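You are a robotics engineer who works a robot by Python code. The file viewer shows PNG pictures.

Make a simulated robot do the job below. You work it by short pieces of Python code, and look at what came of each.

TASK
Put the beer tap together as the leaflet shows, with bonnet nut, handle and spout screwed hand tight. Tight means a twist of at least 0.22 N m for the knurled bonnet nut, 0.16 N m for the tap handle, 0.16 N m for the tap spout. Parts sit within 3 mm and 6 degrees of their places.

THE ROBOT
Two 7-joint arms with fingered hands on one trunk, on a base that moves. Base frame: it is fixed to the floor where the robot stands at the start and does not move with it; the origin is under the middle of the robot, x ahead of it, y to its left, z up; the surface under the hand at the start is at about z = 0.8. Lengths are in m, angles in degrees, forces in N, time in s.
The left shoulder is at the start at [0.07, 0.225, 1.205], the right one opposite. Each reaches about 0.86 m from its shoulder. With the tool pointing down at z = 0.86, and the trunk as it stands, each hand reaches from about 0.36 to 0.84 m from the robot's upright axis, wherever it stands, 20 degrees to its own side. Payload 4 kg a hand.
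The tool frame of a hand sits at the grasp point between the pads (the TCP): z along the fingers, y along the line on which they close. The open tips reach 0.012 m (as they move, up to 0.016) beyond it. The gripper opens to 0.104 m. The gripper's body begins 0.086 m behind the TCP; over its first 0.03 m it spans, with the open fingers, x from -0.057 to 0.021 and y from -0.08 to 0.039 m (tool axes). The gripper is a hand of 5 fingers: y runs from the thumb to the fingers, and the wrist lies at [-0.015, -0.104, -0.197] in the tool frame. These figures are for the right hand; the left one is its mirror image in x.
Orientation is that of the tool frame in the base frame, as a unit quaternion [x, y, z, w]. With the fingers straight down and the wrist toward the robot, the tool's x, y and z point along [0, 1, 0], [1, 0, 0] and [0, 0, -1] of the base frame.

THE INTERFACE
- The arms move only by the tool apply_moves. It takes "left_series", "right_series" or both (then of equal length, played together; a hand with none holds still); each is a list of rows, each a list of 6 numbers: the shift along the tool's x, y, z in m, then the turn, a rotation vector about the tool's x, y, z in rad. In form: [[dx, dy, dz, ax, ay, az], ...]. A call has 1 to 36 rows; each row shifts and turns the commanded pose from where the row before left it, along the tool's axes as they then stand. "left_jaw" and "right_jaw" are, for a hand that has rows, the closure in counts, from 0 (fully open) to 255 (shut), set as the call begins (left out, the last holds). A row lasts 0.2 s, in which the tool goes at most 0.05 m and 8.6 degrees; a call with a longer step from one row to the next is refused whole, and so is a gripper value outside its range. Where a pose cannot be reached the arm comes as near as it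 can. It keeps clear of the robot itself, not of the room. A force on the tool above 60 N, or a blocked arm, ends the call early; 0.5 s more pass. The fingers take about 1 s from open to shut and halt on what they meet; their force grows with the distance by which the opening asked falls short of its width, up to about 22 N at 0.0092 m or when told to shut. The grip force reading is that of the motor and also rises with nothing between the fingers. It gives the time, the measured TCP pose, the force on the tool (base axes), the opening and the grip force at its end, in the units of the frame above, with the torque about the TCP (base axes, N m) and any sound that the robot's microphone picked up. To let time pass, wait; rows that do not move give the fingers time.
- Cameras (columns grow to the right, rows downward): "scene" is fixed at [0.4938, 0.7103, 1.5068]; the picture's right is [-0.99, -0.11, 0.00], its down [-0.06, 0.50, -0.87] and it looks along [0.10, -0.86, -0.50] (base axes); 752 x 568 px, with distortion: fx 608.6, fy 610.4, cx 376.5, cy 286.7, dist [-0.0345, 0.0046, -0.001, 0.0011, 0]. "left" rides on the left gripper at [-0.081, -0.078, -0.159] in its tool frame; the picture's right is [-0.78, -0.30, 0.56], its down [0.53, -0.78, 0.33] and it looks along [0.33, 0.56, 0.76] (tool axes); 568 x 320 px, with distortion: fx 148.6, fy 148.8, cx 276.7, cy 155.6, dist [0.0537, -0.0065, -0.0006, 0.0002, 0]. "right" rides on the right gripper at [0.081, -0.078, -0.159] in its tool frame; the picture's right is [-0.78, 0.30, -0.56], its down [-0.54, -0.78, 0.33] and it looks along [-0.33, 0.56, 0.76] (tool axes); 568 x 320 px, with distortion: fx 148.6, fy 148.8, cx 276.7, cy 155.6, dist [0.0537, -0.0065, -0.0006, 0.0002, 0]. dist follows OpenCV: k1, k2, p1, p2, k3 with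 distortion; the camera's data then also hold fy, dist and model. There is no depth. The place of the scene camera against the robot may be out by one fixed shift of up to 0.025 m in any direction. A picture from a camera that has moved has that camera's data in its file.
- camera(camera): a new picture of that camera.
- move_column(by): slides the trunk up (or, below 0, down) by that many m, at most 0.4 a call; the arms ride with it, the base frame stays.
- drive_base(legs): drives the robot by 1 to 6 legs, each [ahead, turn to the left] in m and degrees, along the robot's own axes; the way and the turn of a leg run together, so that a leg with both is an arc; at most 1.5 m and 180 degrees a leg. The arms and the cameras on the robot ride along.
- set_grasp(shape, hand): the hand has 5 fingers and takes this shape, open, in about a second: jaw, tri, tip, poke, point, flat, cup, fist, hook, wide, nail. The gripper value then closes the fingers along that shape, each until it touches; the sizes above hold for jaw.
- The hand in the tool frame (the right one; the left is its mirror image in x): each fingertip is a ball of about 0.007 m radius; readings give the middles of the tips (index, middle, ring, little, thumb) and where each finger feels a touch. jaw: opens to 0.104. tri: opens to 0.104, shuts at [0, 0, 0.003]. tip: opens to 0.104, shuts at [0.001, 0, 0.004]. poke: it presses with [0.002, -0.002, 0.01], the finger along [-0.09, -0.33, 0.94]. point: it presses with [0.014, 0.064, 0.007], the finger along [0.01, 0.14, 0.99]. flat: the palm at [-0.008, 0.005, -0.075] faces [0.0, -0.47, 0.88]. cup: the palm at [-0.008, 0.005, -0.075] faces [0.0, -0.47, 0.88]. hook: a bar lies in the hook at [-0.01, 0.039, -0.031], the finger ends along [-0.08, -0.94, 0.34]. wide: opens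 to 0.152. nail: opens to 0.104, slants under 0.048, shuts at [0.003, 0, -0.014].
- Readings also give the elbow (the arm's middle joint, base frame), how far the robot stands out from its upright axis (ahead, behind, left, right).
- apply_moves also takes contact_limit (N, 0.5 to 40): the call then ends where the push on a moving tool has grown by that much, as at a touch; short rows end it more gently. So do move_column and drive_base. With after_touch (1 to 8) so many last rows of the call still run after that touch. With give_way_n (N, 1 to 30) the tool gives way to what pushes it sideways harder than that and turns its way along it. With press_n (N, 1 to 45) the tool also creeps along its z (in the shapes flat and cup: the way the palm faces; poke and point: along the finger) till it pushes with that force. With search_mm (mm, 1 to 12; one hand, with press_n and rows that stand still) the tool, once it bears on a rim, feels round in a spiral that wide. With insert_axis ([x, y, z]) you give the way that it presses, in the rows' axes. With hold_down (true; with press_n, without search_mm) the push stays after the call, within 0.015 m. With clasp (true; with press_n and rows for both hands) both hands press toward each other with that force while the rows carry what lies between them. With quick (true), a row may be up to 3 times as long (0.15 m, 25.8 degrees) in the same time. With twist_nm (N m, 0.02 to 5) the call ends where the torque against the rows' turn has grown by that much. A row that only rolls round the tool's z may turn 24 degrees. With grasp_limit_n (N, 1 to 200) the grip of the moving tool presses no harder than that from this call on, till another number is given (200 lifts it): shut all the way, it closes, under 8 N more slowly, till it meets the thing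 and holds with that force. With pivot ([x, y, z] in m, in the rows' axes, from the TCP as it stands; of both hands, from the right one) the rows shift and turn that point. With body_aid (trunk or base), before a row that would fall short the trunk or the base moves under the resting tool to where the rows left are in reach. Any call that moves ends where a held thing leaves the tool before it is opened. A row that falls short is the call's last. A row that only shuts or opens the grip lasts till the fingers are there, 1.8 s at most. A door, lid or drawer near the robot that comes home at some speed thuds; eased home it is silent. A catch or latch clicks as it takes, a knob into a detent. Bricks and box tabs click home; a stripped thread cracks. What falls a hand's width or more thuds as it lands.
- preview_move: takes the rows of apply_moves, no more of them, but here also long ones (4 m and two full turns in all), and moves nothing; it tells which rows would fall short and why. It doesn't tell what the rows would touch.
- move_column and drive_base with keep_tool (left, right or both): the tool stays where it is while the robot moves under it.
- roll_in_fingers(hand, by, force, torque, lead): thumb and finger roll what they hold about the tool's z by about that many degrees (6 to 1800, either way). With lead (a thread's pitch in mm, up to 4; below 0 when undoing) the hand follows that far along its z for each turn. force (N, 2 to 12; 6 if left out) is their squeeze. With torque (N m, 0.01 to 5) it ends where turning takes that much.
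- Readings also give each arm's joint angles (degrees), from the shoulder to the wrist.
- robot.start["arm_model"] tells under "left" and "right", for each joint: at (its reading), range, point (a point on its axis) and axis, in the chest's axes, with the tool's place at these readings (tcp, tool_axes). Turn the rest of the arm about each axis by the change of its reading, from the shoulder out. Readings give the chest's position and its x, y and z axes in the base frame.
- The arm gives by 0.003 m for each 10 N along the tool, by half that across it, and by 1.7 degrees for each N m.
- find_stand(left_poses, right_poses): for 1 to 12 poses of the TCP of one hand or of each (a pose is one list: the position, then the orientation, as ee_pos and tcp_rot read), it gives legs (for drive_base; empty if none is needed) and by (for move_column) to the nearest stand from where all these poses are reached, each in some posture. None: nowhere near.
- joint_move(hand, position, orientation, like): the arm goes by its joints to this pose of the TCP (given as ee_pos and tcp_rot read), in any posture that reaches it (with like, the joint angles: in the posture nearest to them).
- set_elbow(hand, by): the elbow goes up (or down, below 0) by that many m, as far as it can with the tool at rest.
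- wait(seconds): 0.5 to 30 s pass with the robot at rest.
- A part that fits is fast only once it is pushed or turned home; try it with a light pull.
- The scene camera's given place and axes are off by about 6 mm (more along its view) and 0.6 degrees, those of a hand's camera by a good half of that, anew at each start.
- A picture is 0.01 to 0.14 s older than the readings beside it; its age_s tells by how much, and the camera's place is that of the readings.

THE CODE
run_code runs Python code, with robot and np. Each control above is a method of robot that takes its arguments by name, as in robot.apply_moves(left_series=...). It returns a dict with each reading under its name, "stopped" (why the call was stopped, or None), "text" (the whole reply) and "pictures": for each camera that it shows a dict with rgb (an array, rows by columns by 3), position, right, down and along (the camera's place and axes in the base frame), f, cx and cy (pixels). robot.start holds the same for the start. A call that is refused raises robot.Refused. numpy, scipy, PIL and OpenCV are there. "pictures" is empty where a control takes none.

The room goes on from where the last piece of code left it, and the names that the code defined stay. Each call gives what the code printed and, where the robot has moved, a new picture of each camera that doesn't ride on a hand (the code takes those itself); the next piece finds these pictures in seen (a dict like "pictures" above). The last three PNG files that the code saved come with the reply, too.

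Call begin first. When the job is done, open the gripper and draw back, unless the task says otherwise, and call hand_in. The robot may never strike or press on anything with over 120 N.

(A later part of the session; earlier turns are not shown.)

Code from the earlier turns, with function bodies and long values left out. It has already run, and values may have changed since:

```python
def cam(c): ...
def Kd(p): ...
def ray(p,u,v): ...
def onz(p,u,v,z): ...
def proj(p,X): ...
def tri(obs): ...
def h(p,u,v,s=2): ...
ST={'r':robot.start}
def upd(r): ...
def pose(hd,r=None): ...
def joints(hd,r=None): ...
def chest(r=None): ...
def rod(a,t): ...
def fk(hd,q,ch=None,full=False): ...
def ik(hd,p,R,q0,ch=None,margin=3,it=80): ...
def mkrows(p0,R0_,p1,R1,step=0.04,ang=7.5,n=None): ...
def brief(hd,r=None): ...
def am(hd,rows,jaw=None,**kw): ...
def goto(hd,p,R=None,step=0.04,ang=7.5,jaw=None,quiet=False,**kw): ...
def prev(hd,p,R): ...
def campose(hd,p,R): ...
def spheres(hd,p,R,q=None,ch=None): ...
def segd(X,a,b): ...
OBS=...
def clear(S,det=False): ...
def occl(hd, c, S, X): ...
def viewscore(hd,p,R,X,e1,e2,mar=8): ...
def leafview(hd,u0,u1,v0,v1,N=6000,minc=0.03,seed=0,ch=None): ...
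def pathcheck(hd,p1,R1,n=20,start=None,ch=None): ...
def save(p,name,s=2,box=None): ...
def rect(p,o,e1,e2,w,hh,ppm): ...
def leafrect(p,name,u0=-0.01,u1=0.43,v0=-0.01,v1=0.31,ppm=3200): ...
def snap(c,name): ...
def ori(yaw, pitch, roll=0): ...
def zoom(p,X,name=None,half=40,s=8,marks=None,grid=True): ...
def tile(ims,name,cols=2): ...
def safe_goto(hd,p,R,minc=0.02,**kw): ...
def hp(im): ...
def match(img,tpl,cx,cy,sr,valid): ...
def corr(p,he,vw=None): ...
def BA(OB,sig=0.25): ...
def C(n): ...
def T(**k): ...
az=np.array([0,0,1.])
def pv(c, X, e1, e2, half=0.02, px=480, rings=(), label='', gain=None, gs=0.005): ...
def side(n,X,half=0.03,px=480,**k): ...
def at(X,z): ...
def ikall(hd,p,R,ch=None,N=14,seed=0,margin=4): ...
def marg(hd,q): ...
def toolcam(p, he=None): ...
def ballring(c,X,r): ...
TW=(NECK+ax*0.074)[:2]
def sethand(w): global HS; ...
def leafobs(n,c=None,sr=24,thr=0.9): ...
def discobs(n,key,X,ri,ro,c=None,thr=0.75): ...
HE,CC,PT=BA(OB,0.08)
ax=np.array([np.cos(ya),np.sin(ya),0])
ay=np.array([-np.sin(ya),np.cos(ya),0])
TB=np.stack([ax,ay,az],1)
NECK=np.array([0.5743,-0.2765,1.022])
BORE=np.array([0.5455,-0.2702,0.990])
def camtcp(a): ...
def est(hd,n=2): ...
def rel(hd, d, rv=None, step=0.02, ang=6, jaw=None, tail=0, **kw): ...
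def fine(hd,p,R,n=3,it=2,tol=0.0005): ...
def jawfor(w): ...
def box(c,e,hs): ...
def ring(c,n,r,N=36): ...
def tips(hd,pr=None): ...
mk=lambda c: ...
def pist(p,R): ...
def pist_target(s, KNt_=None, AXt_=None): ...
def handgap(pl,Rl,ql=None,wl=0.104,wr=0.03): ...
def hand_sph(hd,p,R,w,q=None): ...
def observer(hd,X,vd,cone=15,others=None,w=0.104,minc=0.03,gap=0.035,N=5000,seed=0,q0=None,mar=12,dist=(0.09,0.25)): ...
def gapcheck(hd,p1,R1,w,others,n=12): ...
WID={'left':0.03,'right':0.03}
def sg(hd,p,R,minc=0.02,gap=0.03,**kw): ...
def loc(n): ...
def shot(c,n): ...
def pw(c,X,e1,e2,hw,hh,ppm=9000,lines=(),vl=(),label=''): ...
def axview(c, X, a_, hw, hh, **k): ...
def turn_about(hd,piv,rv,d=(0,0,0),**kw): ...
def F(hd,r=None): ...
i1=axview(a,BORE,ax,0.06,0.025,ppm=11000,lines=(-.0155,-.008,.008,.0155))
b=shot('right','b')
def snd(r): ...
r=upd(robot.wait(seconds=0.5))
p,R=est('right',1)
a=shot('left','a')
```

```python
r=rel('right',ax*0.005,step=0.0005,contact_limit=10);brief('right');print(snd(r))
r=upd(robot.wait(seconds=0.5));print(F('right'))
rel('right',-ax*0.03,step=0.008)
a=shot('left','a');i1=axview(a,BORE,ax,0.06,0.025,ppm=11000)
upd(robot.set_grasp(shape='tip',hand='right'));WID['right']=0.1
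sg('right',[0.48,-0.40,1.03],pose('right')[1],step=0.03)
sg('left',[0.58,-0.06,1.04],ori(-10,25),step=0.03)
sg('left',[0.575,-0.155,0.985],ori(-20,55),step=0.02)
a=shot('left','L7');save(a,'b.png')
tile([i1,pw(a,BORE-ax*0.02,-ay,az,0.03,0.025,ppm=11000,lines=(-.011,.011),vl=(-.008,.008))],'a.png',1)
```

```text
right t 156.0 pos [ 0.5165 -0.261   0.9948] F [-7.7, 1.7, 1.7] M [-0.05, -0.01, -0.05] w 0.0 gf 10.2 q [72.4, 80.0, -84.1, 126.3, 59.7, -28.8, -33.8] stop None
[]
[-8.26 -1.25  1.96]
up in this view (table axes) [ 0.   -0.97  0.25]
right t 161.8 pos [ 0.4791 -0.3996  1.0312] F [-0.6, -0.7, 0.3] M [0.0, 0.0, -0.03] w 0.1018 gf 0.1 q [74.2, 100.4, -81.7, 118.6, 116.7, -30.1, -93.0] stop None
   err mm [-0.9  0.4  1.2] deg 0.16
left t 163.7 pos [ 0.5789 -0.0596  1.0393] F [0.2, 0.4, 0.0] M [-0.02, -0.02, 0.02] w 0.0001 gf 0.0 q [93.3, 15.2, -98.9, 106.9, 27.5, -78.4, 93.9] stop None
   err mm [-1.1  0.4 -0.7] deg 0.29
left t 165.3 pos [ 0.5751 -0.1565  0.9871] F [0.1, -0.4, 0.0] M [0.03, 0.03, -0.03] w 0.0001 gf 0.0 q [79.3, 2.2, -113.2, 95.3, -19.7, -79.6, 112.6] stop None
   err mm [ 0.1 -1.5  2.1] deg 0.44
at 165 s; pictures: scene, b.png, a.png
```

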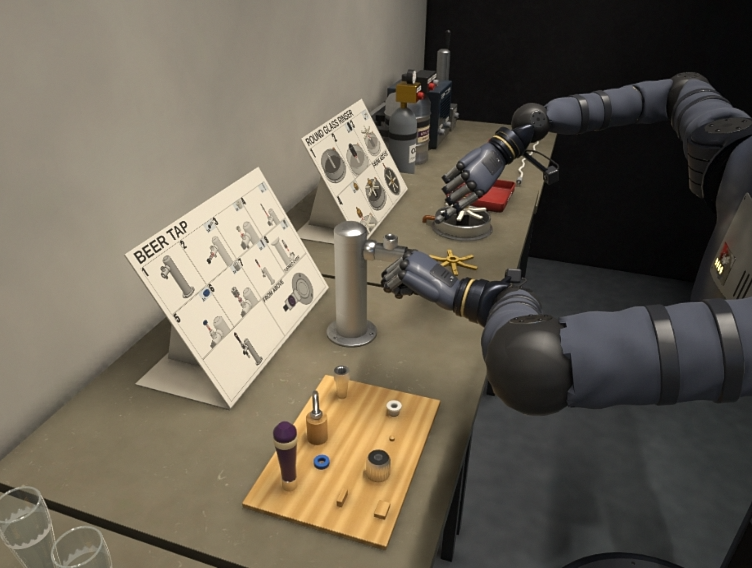

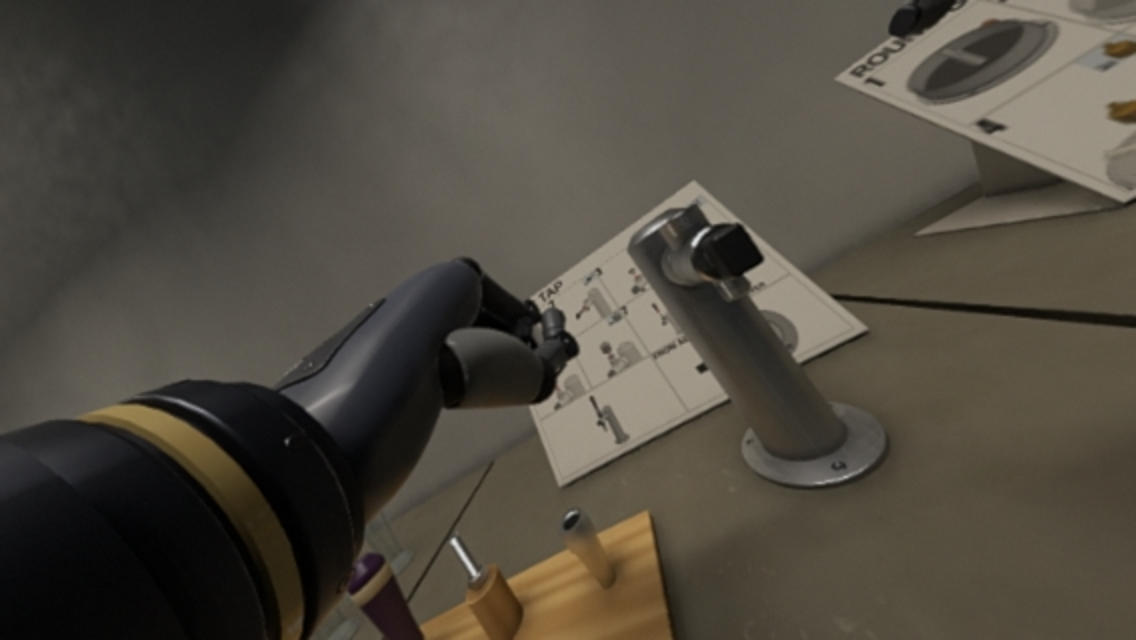

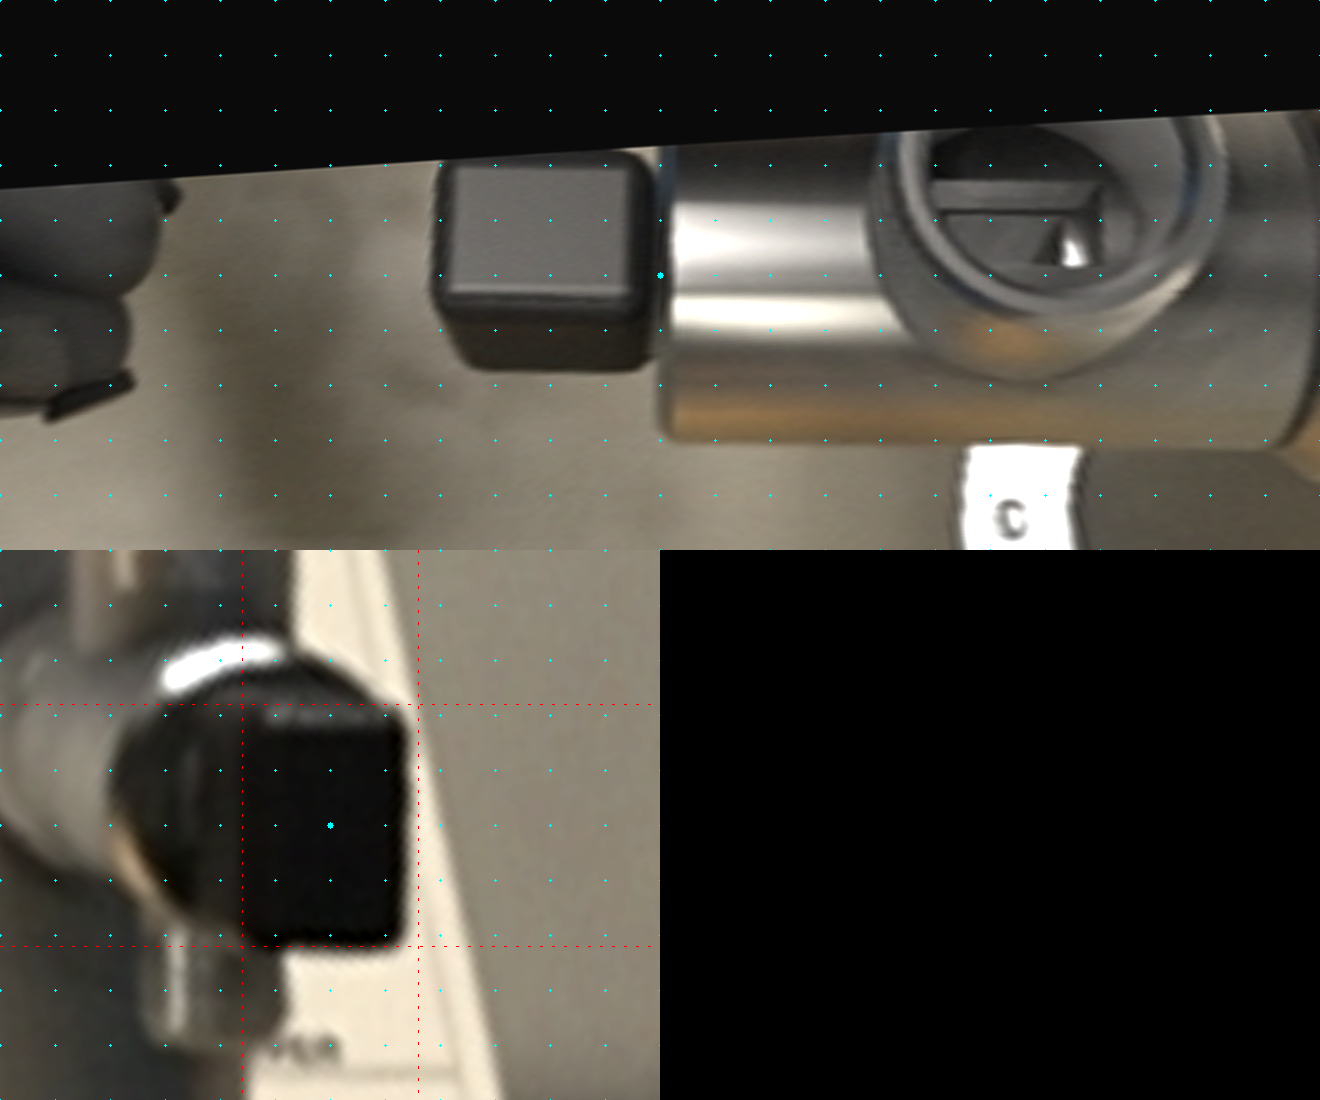

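```python
OBS['tap']=([*TW,0.9895],BORE-ax*0.01,0.02)
WH=PT['white'].copy()
RD=ori(77.4,0)
Xw=[WH,WH-az*0.015,WH+az*0.03]
q=ik('right',WH,RD,[60,20,-75,80,72,-53,-25])[0];print(q.round())
OT=np.vstack([hand_sph('right',WH+az*s,RD,0.045,q) for s in(0,0.05,0.1)])
qL=np.array([46,28,-68,116,-4,-60,72.])
VW=observer('left',Xw,-ax+0.3*ay+0.35*az,18,OT,w=0.03,q0=qL,minc=0.025,gap=0.035,N=8000,seed=1)
```

```text
[ 57.  32. -72.  84.  84. -55. -36.]
res 2.28 p [0.5908 0.1026 0.8842] z [ 0.72  0.41 -0.57] y [ 0.68 -0.24  0.69] cam [-0.1158  0.0188  0.0524] q [ 29.  22. -66. 100. -52. -74.  61.]
at 165 s; pictures: none, as the robot has not moved
```

```python
VW=observer('left',Xw,-ax+0.3*ay+0.35*az,18,OT,w=0.03,q0=qL,minc=0.045,gap=0.04,N=8000,seed=2)
ok=sg('left',[0.55,0.0,1.02],ori(0,45)) and sg('left',VW[1]+np.array([-0.02,0,0.08]),VW[2],step=0.03) and sg('left',VW[1],VW[2],step=0.02)
a=shot('left','L8');save(a,'b.png')
tile([side(a,at(WH,0.82),0.02,700),pv(a,WH,-ay,ax,0.02,700,rings=(0.0057,0.012))],'a.png')
```

```text
res 1.93 p [0.5639 0.1142 0.9003] z [ 0.65  0.47 -0.6 ] y [ 0.75 -0.23  0.63] cam [-0.1365  0.018   0.0753] q [ 28.  23. -65. 107. -47. -82.  52.]
left t 166.8 pos [ 0.5498 -0.0007  1.0188] F [-0.9, -1.6, 0.2] M [0.03, 0.03, -0.01] w 0.0001 gf 0.2 q [82.7, 18.7, -107.0, 118.9, -4.8, -100.6, 105.4] stop None
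   err mm [-0.2 -0.7 -1.2] deg 0.19
left t 168.2 pos [0.5429 0.1165 0.979 ] F [-0.1, -0.1, 0.0] M [-0.04, 0.02, -0.01] w 0.0001 gf 0.1 q [86.6, 22.8, -120.0, 120.4, -2.4, -111.0, 89.9] stop None
   err mm [-0.9863  2.2574 -1.289 ] deg 0.15
left t 169.5 pos [0.5671 0.1125 0.8998] F [1.1, -0.2, -0.2] M [0.02, 0.02, 0.02] w 0.0001 gf 0.1 q [78.2, 19.5, -123.8, 107.4, -8.1, -105.4, 95.1] stop None
   err mm [ 3.2137 -1.7426 -0.489 ] deg 0.28
at 170 s; pictures: scene, b.png, a.png
```

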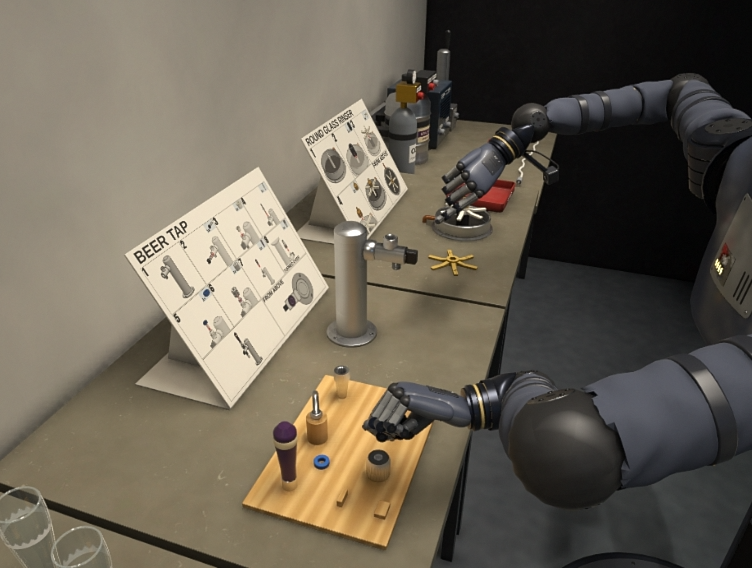

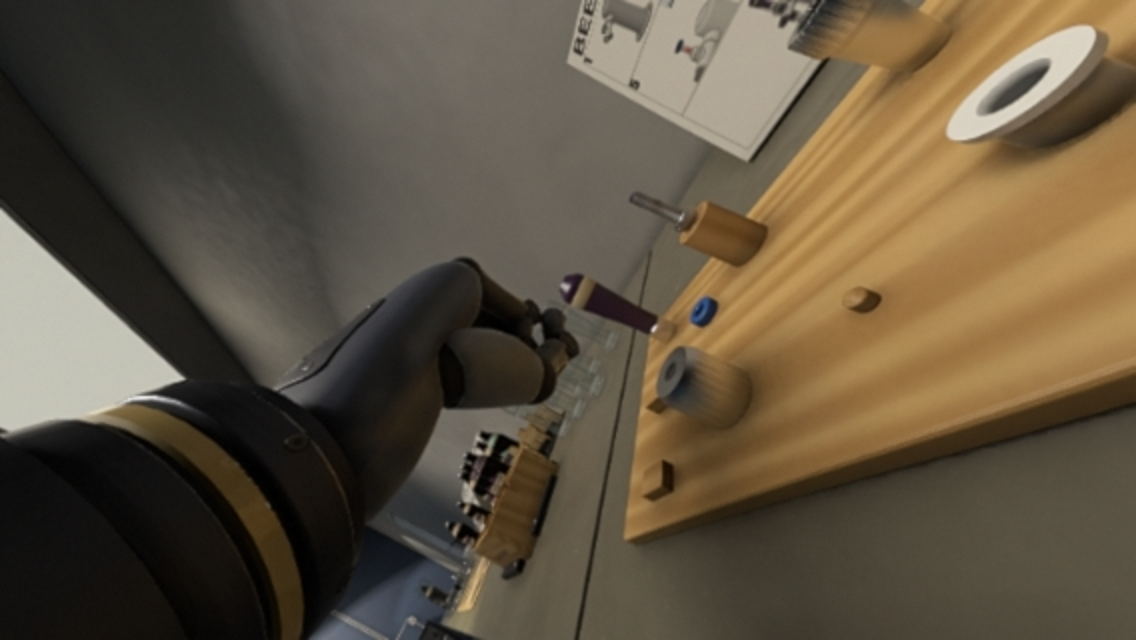

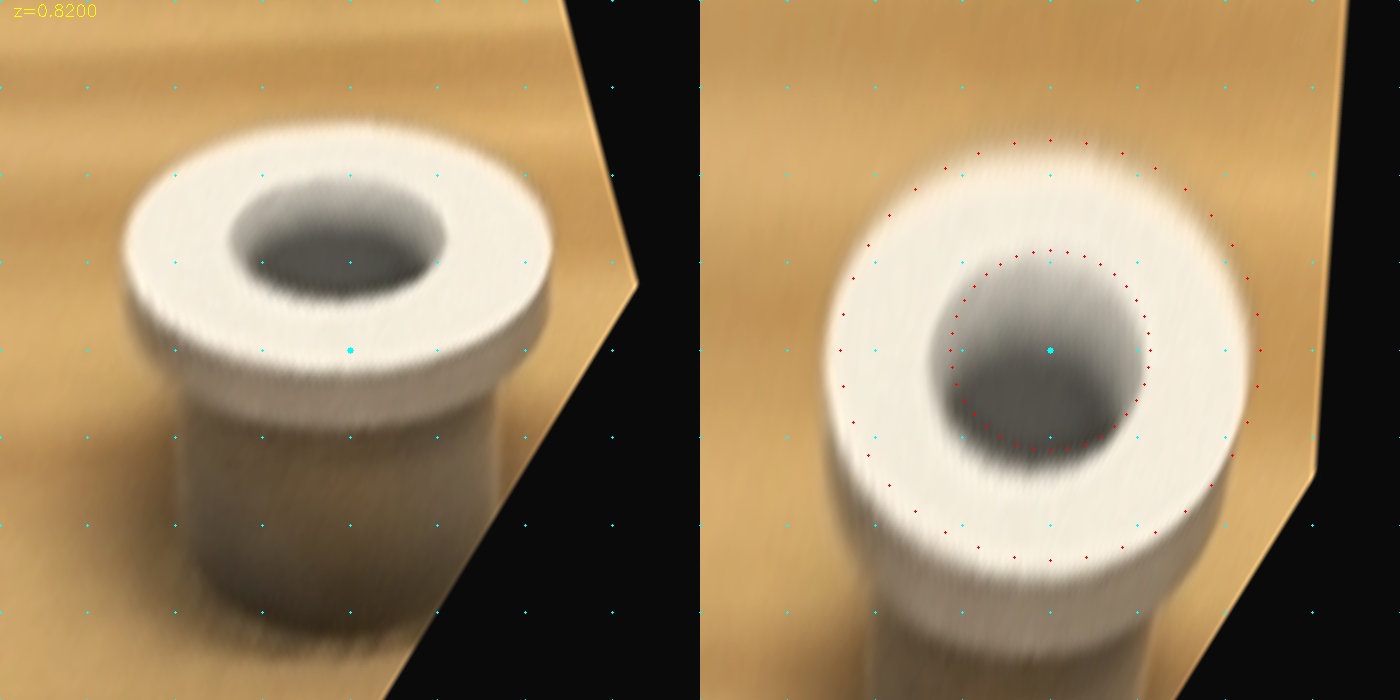

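```python
WH=np.array([0.5445,-0.0585,0.8266])
sg('right',[0.48,-0.33,1.08],ori(77.4,20),step=0.03)
upd(robot.set_grasp(shape='tri',hand='right'));am('right',[[0]*6]*2,jaw=jawfor(0.040));WID['right']=0.04
G2=at(WH,0.8250)-RD@np.array([0,0.0012,0.0035])
ok=sg('right',[0.49,-0.15,1.05],RD,step=0.03) and sg('right',G2+az*0.08,RD,step=0.03) and sg('right',G2+az*0.02,RD,minc=0.005,step=0.015)
if ok:
    fine('right',G2+az*0.02,RD)
    r=rel('right',-az*0.02,step=0.004,contact_limit=3);brief('right')
    pg,Rg=fine('right',G2,RD)
    print((tips('right',(pg,Rg))-WH)[[0,1,4]]@TB*1e3)
a=shot('left','a');b=shot('right','b');s_=shot('scene','c')
mk=lambda c:[ring(WH,az,0.012)]+[ballring(c,x,0.007) for x in tips('right',(pg,Rg))[[0,1,4]]]
tile([zoom(a,WH,half=90,s=4,marks=mk(a)),zoom(b,WH,half=36,s=10,marks=mk(b))],'a.png')
```

```text
right t 171.9 pos [ 0.481  -0.329   1.0799] F [0.1, -1.0, -0.5] M [0.02, -0.01, 0.01] w 0.1018 gf 0.0 q [77.8, 78.7, -72.1, 92.3, 140.3, -71.8, -70.3] stop None
   err mm [ 1.   1.  -0.1] deg 0.41
right t 177.1 pos [ 0.4911 -0.1498  1.0486] F [0.4, -0.3, 0.0] M [-0.05, 0.01, 0.0] w 0.0415 gf 0.0 q [88.6, 55.3, -82.9, 107.1, 107.7, -62.7, -28.9] stop None
   err mm [ 1.1  0.2 -1.4] deg 0.26
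right t 178.9 pos [ 0.5434 -0.0599  0.9088] F [0.0, -0.1, -0.4] M [-0.01, -0.01, 0.02] w 0.0415 gf 0.0 q [76.3, 36.2, -88.3, 90.1, 96.8, -50.6, -30.1] stop None
   err mm [-0.8382 -0.2289  0.3   ] deg 0.51
right t 180.3 pos [ 0.5417 -0.0593  0.8478] F [-0.4, 0.8, -0.2] M [-0.01, -0.02, -0.04] w 0.0415 gf 0.1 q [70.6, 34.5, -90.2, 86.2, 94.6, -45.1, -34.0] stop None
   err mm [-2.5382  0.3711 -0.7   ] deg 0.18
fine: left over (table axes) mm [0.87 0.84 0.88] deg [ 0.05 -0.32 -0.42]
right t 186.0 pos [ 0.5437 -0.0595  0.8295] F [0.6, -0.4, -0.5] M [-0.02, 0.01, 0.0] w 0.0415 gf 0.0 q [69.5, 33.2, -91.0, 83.3, 96.3, -44.3, -37.1] stop None
fine: left over (table axes) mm [ 0.9  -0.32 -0.64] deg [-0.03  0.14  0.06]
[[ -9.9606  27.7342  -1.2656]
 [  8.036   26.7143  -0.3208]
 [ -0.2221 -28.8764  -1.1682]]
a no leaflet
b no leaflet
at 190 s; pictures: scene, a.png
```

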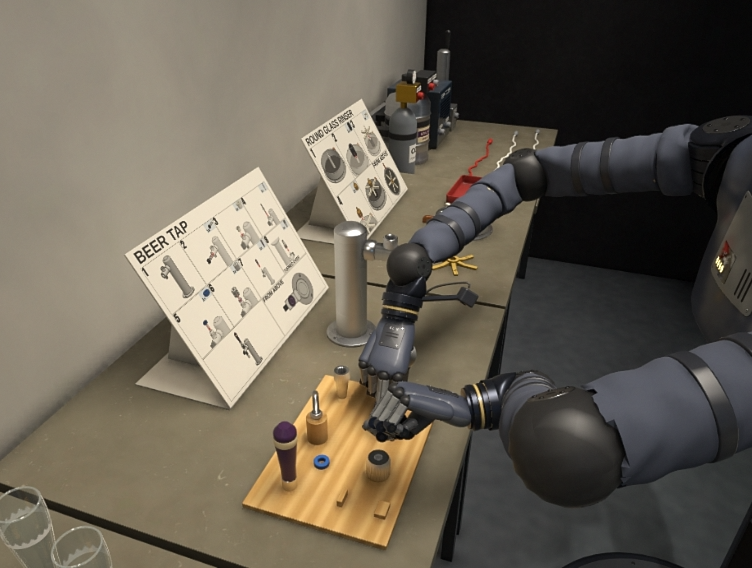

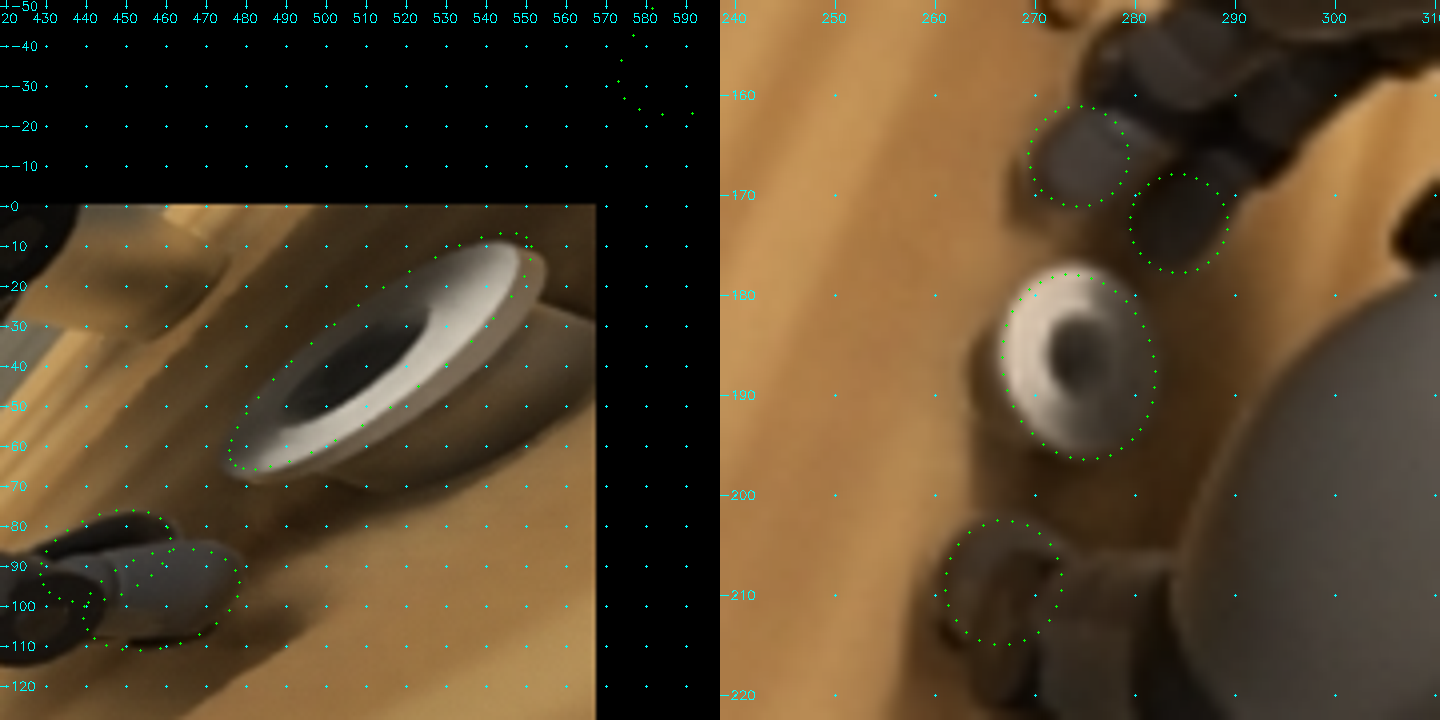

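```python
rel('right',-az*0.0005+ax*0.0005)
am('right',[[0]*6]*3,jaw=jawfor(0.028))
r=am('right',[[0]*6]*8,jaw=255,grasp_limit_n=6);brief('right');print(r.get('right_touch'),r['right_fingertips'])
r=upd(robot.wait(seconds=0.8));brief('right');print(r.get('right_touch'))
a=shot('left','a');i1=zoom(a,WH,half=90,s=4)
r=rel('right',az*0.012,step=0.002,tail=2);brief('right');print(r.get('right_touch'))
a=shot('left','a');b=shot('right','b')
tile([i1,zoom(a,WH+az*0.012,half=90,s=4),zoom(b,WH+az*0.012,half=36,s=10)],'a.png')
```

```text
right t 193.7 pos [ 0.5452 -0.0592  0.8292] F [-0.7, 0.6, 0.2] M [0.01, 0.02, 0.0] w 0.0168 gf 3.7 q [69.5, 33.5, -91.1, 83.8, 95.4, -43.6, -36.2] stop None
[[0.0054, 0.0125, 0.0043], [-0.0058, 0.0106, 0.0036], None, None, [0.0011, -0.0116, 0.0033]] [[0.0094, 0.0163, 0.0042], [-0.0083, 0.0163, 0.003], [-0.025, -0.0062, -0.0619], [-0.0357, -0.0063, -0.0678], [0.0005, -0.0165, 0.0028]]
right t 194.5 pos [ 0.5452 -0.0592  0.8292] F [-0.2, 0.8, -0.6] M [0.01, -0.02, 0.01] w 0.0168 gf 4.1 q [69.5, 33.5, -91.1, 83.8, 95.4, -43.6, -36.2] stop None
[[0.0054, 0.0113, 0.0039], [-0.0067, 0.0113, 0.0038], None, None, [0.0016, -0.0113, 0.0021]]
a no leaflet
right t 196.8 pos [ 0.5443 -0.061   0.8394] F [-0.1, 0.2, 1.0] M [0.0, 0.0, 0.01] w 0.0168 gf 4.2 q [70.4, 34.1, -90.7, 85.0, 95.3, -44.5, -35.2] stop None
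[[0.0065, 0.0121, 0.0045], [-0.0065, 0.0105, 0.0044], None, None, [0.001, -0.0108, 0.0031]]
a no leaflet
b no leaflet
at 197 s; pictures: scene, a.png
```

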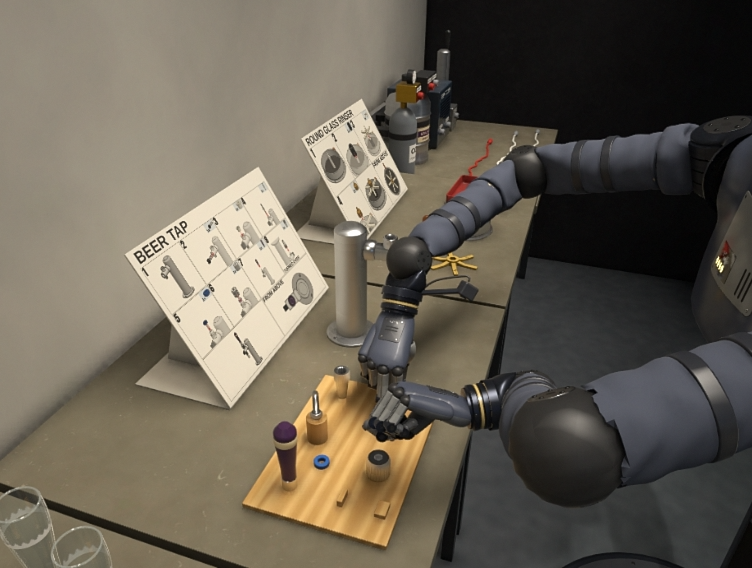

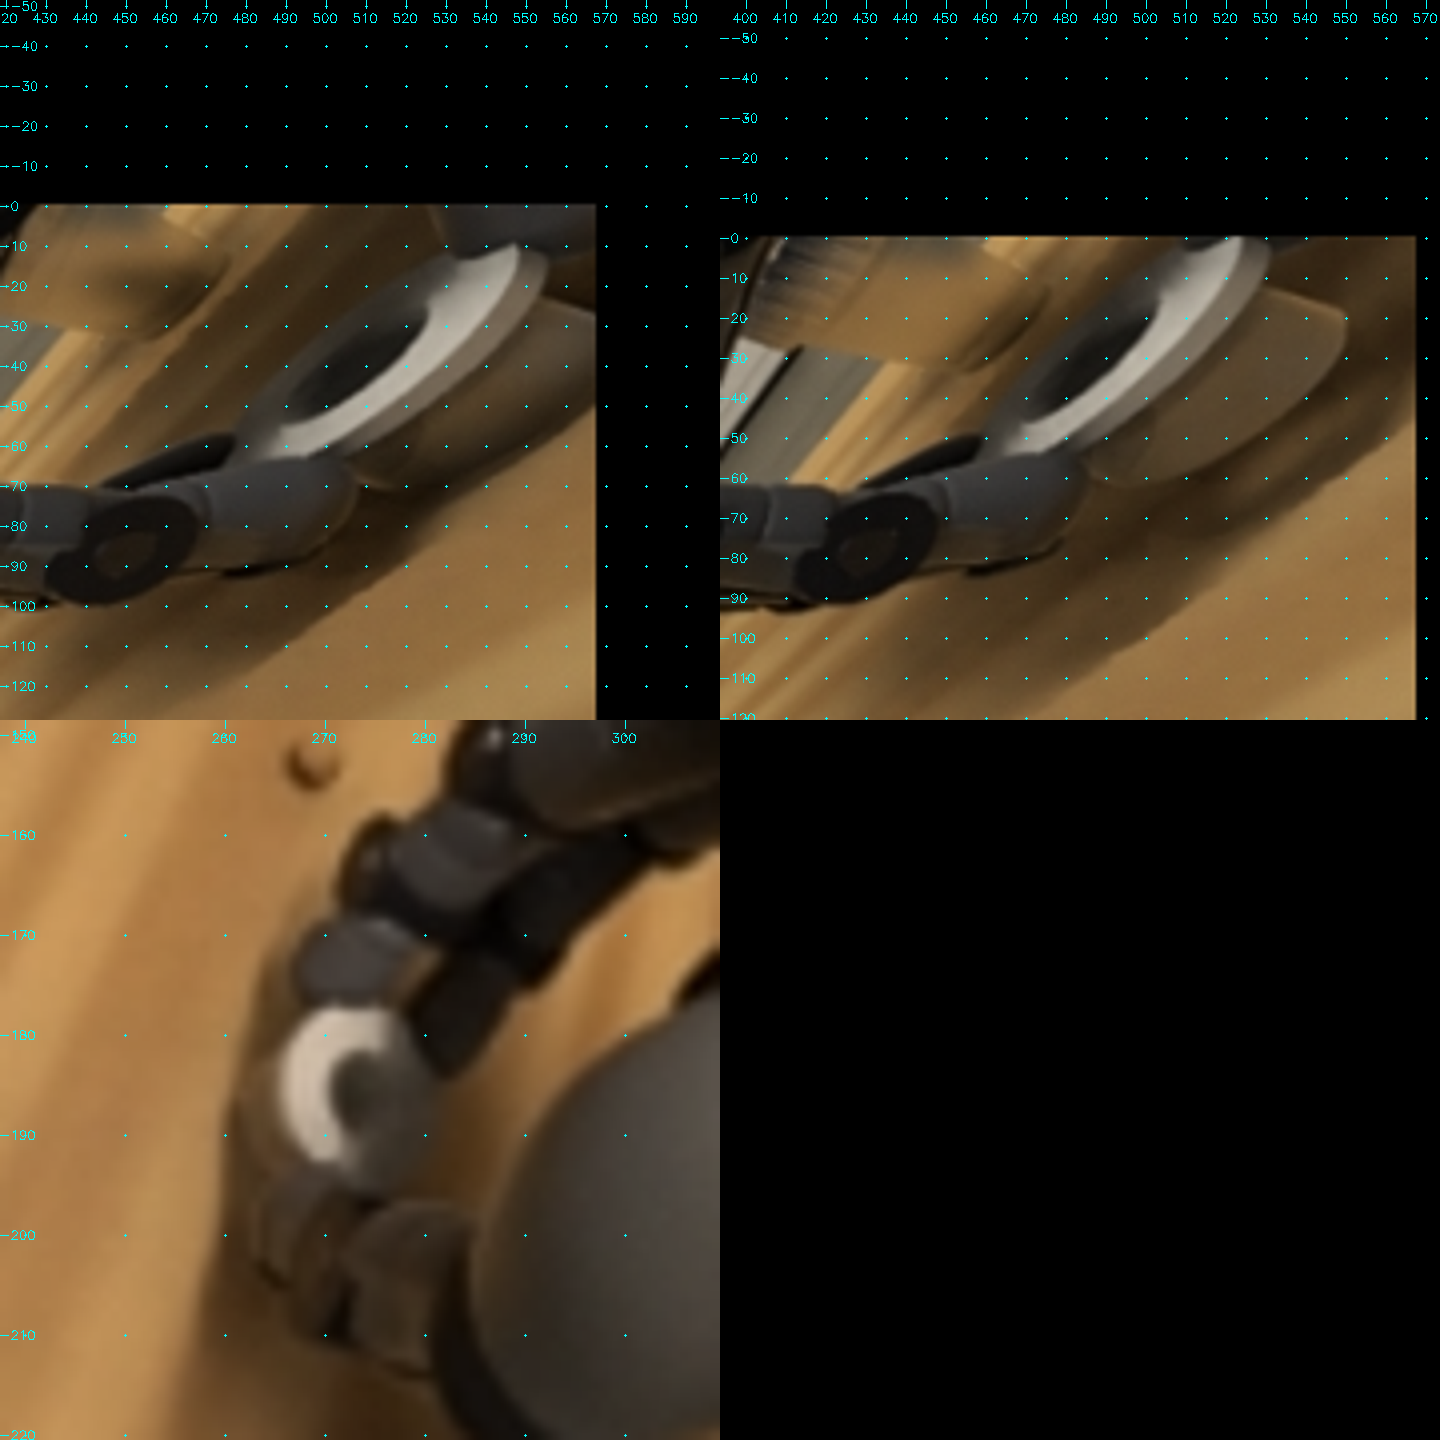

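```python
WID['right']=0.024
TN=NECK+az*0.026+(G2-WH)
ok=sg('right',G2+az*0.10,RD,minc=0.005,step=0.02) and sg('right',[0.50,-0.15,1.10],RD,step=0.025) and sg('right',TN+az*0.05,RD,step=0.025) and sg('right',TN,RD,minc=0.0,step=0.01)
print(ST['r'].get('right_touch'))
pg,Rg=fine('right',TN,RD)
OT=np.vstack([hand_sph('right',TN+az*s,RD,0.05,joints('right')) for s in(-0.025,0,0.06)])
Xn=[NECK-az*0.015,NECK+az*0.035,NECK+ay*0.02,NECK-ay*0.02]
OBS['keepout']=([0.60,-0.30,1.0],[0.60,-0.30,1.3],0.04)
qL=np.array([64,2,-82,80,-9,-50,77.])
VF=observer('left',Xn,-ax+0.45*ay+0.1*az,10,OT,w=0.03,q0=qL,minc=0.035,gap=0.04,N=8000,seed=1,dist=(0.11,0.22))
VS=observer('left',Xn,ay+0.2*ax+0.1*az,12,OT,w=0.03,q0=qL,minc=0.035,gap=0.04,N=8000,seed=1,dist=(0.11,0.22))
del OBS['keepout']
```

```text
right t 198.3 pos [ 0.5457 -0.0586  0.9296] F [0.3, 0.2, 0.0] M [0.03, 0.0, 0.03] w 0.0168 gf 3.8 q [79.6, 36.4, -89.0, 90.9, 98.8, -51.5, -29.3] stop None
   err mm [1.4618 1.0711 1.1   ] deg 0.23
right t 200.4 pos [ 0.4997 -0.1497  1.0984] F [0.1, -0.8, 0.0] M [0.01, 0.02, -0.07] w 0.0168 gf 4.4 q [95.0, 53.1, -80.5, 102.8, 113.0, -69.3, -27.9] stop None
   err mm [-0.3  0.3 -1.6] deg 0.16
right t 202.1 pos [ 0.5742 -0.2791  1.1008] F [-0.2, 0.4, 0.4] M [0.0, 0.01, -0.01] w 0.0168 gf 4.3 q [92.6, 53.8, -77.6, 76.3, 118.1, -82.2, -53.1] stop None
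   err mm [ 0.1618 -1.4289  0.9   ] deg 0.27
right t 204.0 pos [ 0.5724 -0.2781  1.0497] F [1.1, 0.3, -0.2] M [-0.03, 0.02, -0.03] w 0.0168 gf 4.6 q [86.7, 55.2, -78.1, 79.1, 116.0, -76.6, -55.2] stop None
   err mm [-1.6382 -0.4289 -0.2   ] deg 0.33
[[0.0064, 0.0117, 0.0043], [-0.0059, 0.011, 0.004], None, None, [0.0008, -0.0096, 0.0028]]
fine: left over (table axes) mm [-0.38 -0.31 -0.26] deg [-0.14 -0.34  0.08]
res 2.23 p [ 0.6782 -0.1755  1.0488] z [ 0.91 -0.4  -0.09] y [0.28 0.44 0.85] cam [-0.0996  0.0455  0.0106] q [ 60. -11. -92.  53. -59. -75. 150.]
none
at 208 s; pictures: scene
```

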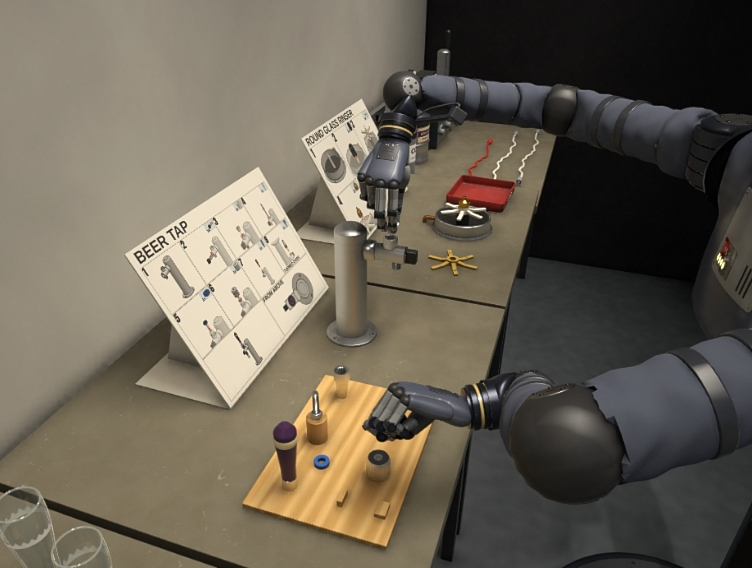

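```python
ok=sg('left',[0.55,0.10,1.0],pose('left')[1],step=0.03) and sg('left',[0.62,-0.05,1.04],VF[2],step=0.03) and sg('left',VF[1],VF[2],step=0.02)
a=shot('left','a');b=shot('scene','b');c_=shot('right','c')
def vview(c,X,hw=0.03,hh=0.03,ppm=11000,vl=(-.012,-.009,.009,.012),**k):
    d=X-c['position'];d[2]=0;d/=np.linalg.norm(d);e=np.cross(d,az);print('right in this view (table axes)',(TB.T@e).round(2),'elev',round(np.degrees(np.arcsin((c['position']-X)[2]/np.linalg.norm(c['position']-X)))))
    return pw(c,X,e,az,hw,hh,ppm,vl=vl,**k)
tile([vview(a,NECK+az*0.01),vview(b,NECK+az*0.01),pv(c_,NECK+az*0.026,-ay,ax,0.03,660,rings=(0.006,0.012))],'a.png');save(a,'b.png')
```

```text
left t 209.6 pos [0.5504 0.0997 1.0006] F [0.4, -0.6, -0.4] M [0.03, 0.01, 0.01] w 0.0001 gf 0.0 q [88.2, 21.0, -116.1, 119.9, 0.5, -111.4, 86.5] stop None
   err mm [ 0.4 -0.3  0.6] deg 0.16
left t 212.4 pos [ 0.6174 -0.0498  1.0407] F [0.4, -0.2, 0.0] M [0.01, 0.0, 0.04] w 0.0001 gf 0.0 q [71.5, 11.8, -111.6, 90.4, -47.0, -94.5, 149.9] stop None
   err mm [-2.6  0.2  0.7] deg 0.15
left t 214.4 pos [ 0.6794 -0.1758  1.0473] F [0.1, 0.5, -0.5] M [0.0, -0.01, -0.01] w 0.0001 gf 0.2 q [62.2, -11.2, -94.2, 54.0, -55.9, -75.6, 149.5] stop None
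   err mm [ 1.1602 -0.3468 -1.514 ] deg 0.23
right in this view (table axes) [-0.38 -0.92  0.  ] elev 3
right in this view (table axes) [-0.96 -0.3   0.  ] elev 25
at 214 s; pictures: scene, a.png, b.png
```

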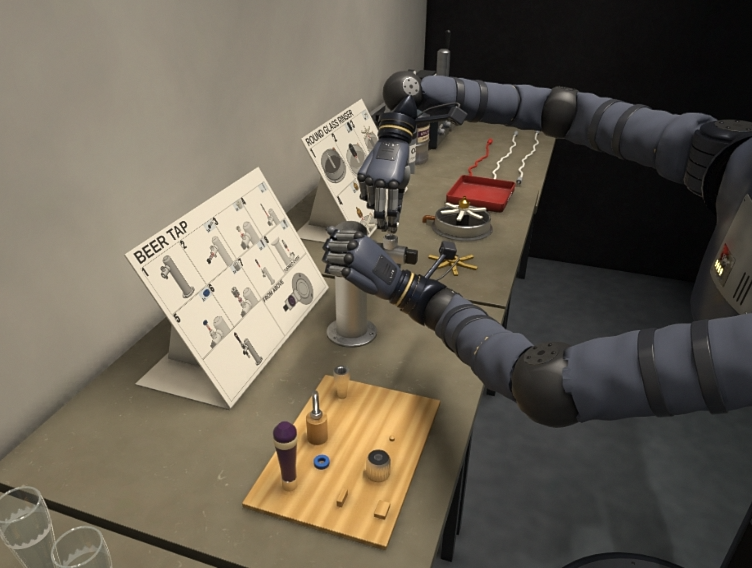

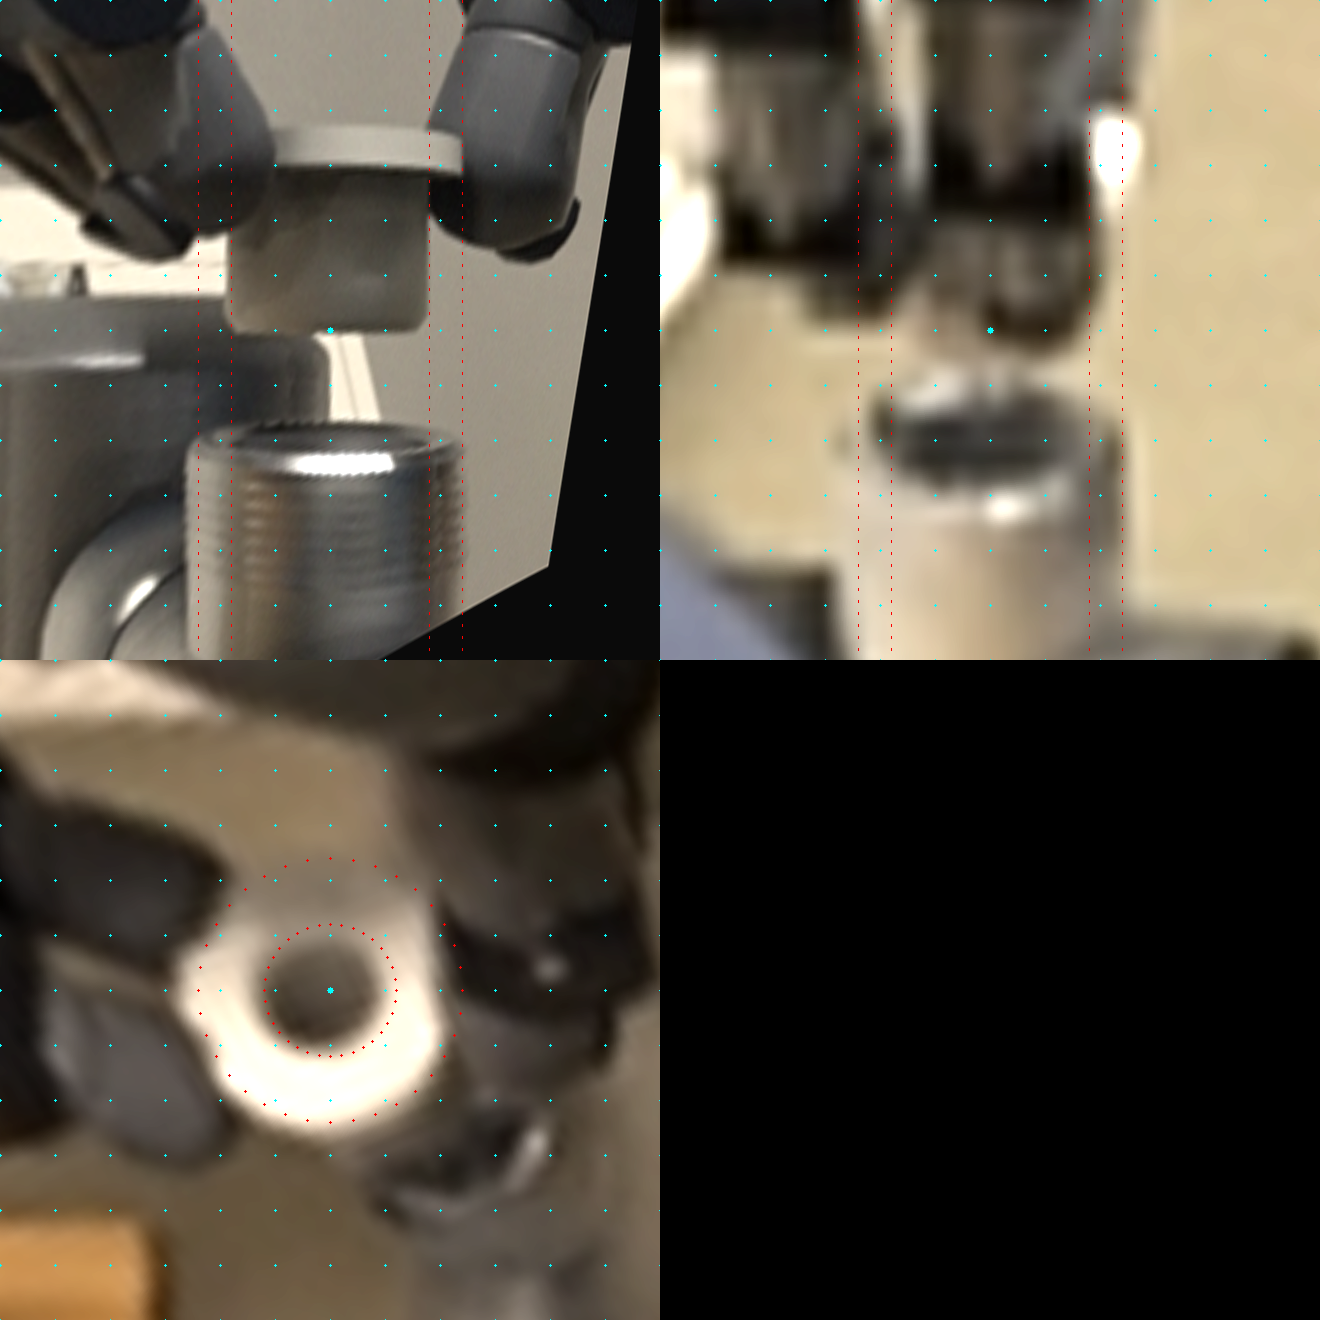

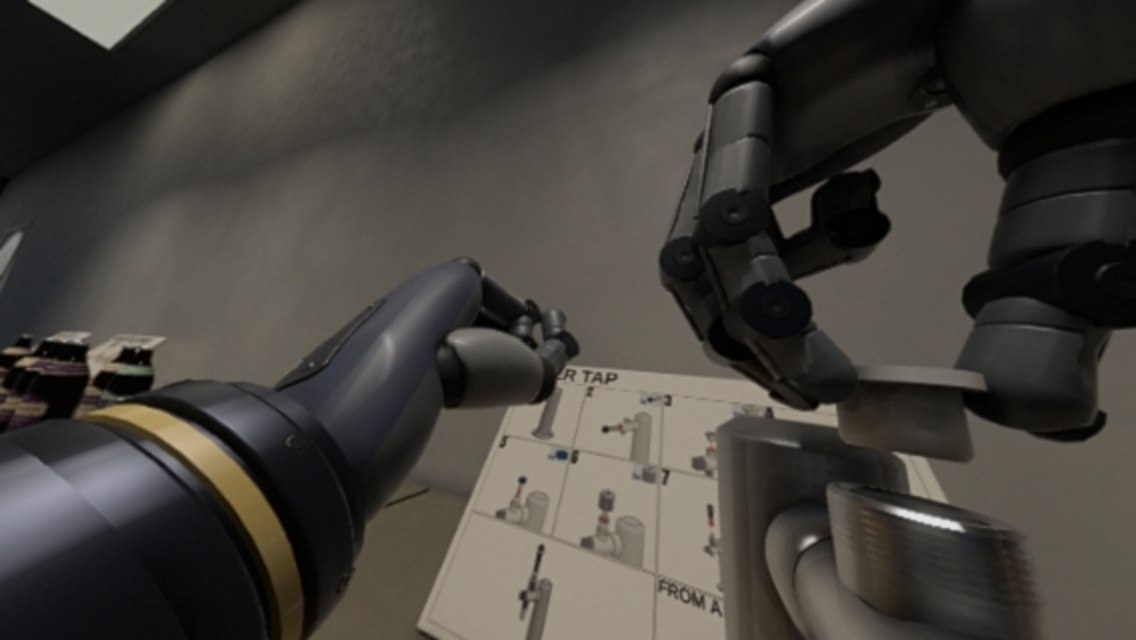

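```python
NECK=NECK+ax*0.00035+ay*0.00035
rel('right',ax*0.0007-az*0.006,step=0.003)
r=rel('right',-az*0.009,step=0.0015,contact_limit=2.5);brief('right');print(F('right'),r.get('right_touch'))
a=shot('left','a');i1=vview(a,NECK+az*0.005)
if not r['stopped']:
    r=rel('right',-az*0.009,step=0.0015,contact_limit=2.5);brief('right');print(F('right'),r.get('right_touch'),snd(r))
a=shot('left','a');tile([i1,vview(a,NECK+az*0.005)],'a.png')
```

```text
right t 216.8 pos [ 0.5742 -0.2762  1.0354] F [0.5, -0.7, -0.6] M [-0.02, 0.02, 0.0] w 0.0161 gf 4.4 q [86.0, 55.0, -78.6, 78.3, 116.7, -76.1, -56.3] stop None
[ 0.64 -0.57 -0.6 ] [[0.0046, 0.0125, 0.0042], [-0.0069, 0.0102, 0.0039], None, None, [0.0014, -0.0114, 0.0037]]
right in this view (table axes) [-0.38 -0.93  0.  ] elev 6
right t 218.5 pos [ 0.5743 -0.2771  1.0271] F [0.2, -0.7, 1.3] M [0.0, -0.02, 0.04] w 0.017 gf 6.6 q [85.0, 55.0, -78.6, 78.2, 116.5, -75.4, -56.8] stop None
[ 0.35 -0.64  1.3 ] [[0.0063, 0.0115, 0.0041], [-0.0067, 0.012, 0.0047], None, None, [0.0013, -0.0095, 0.0042]] []
right in this view (table axes) [-0.38 -0.93  0.  ] elev 6
at 219 s; pictures: scene, a.png
```

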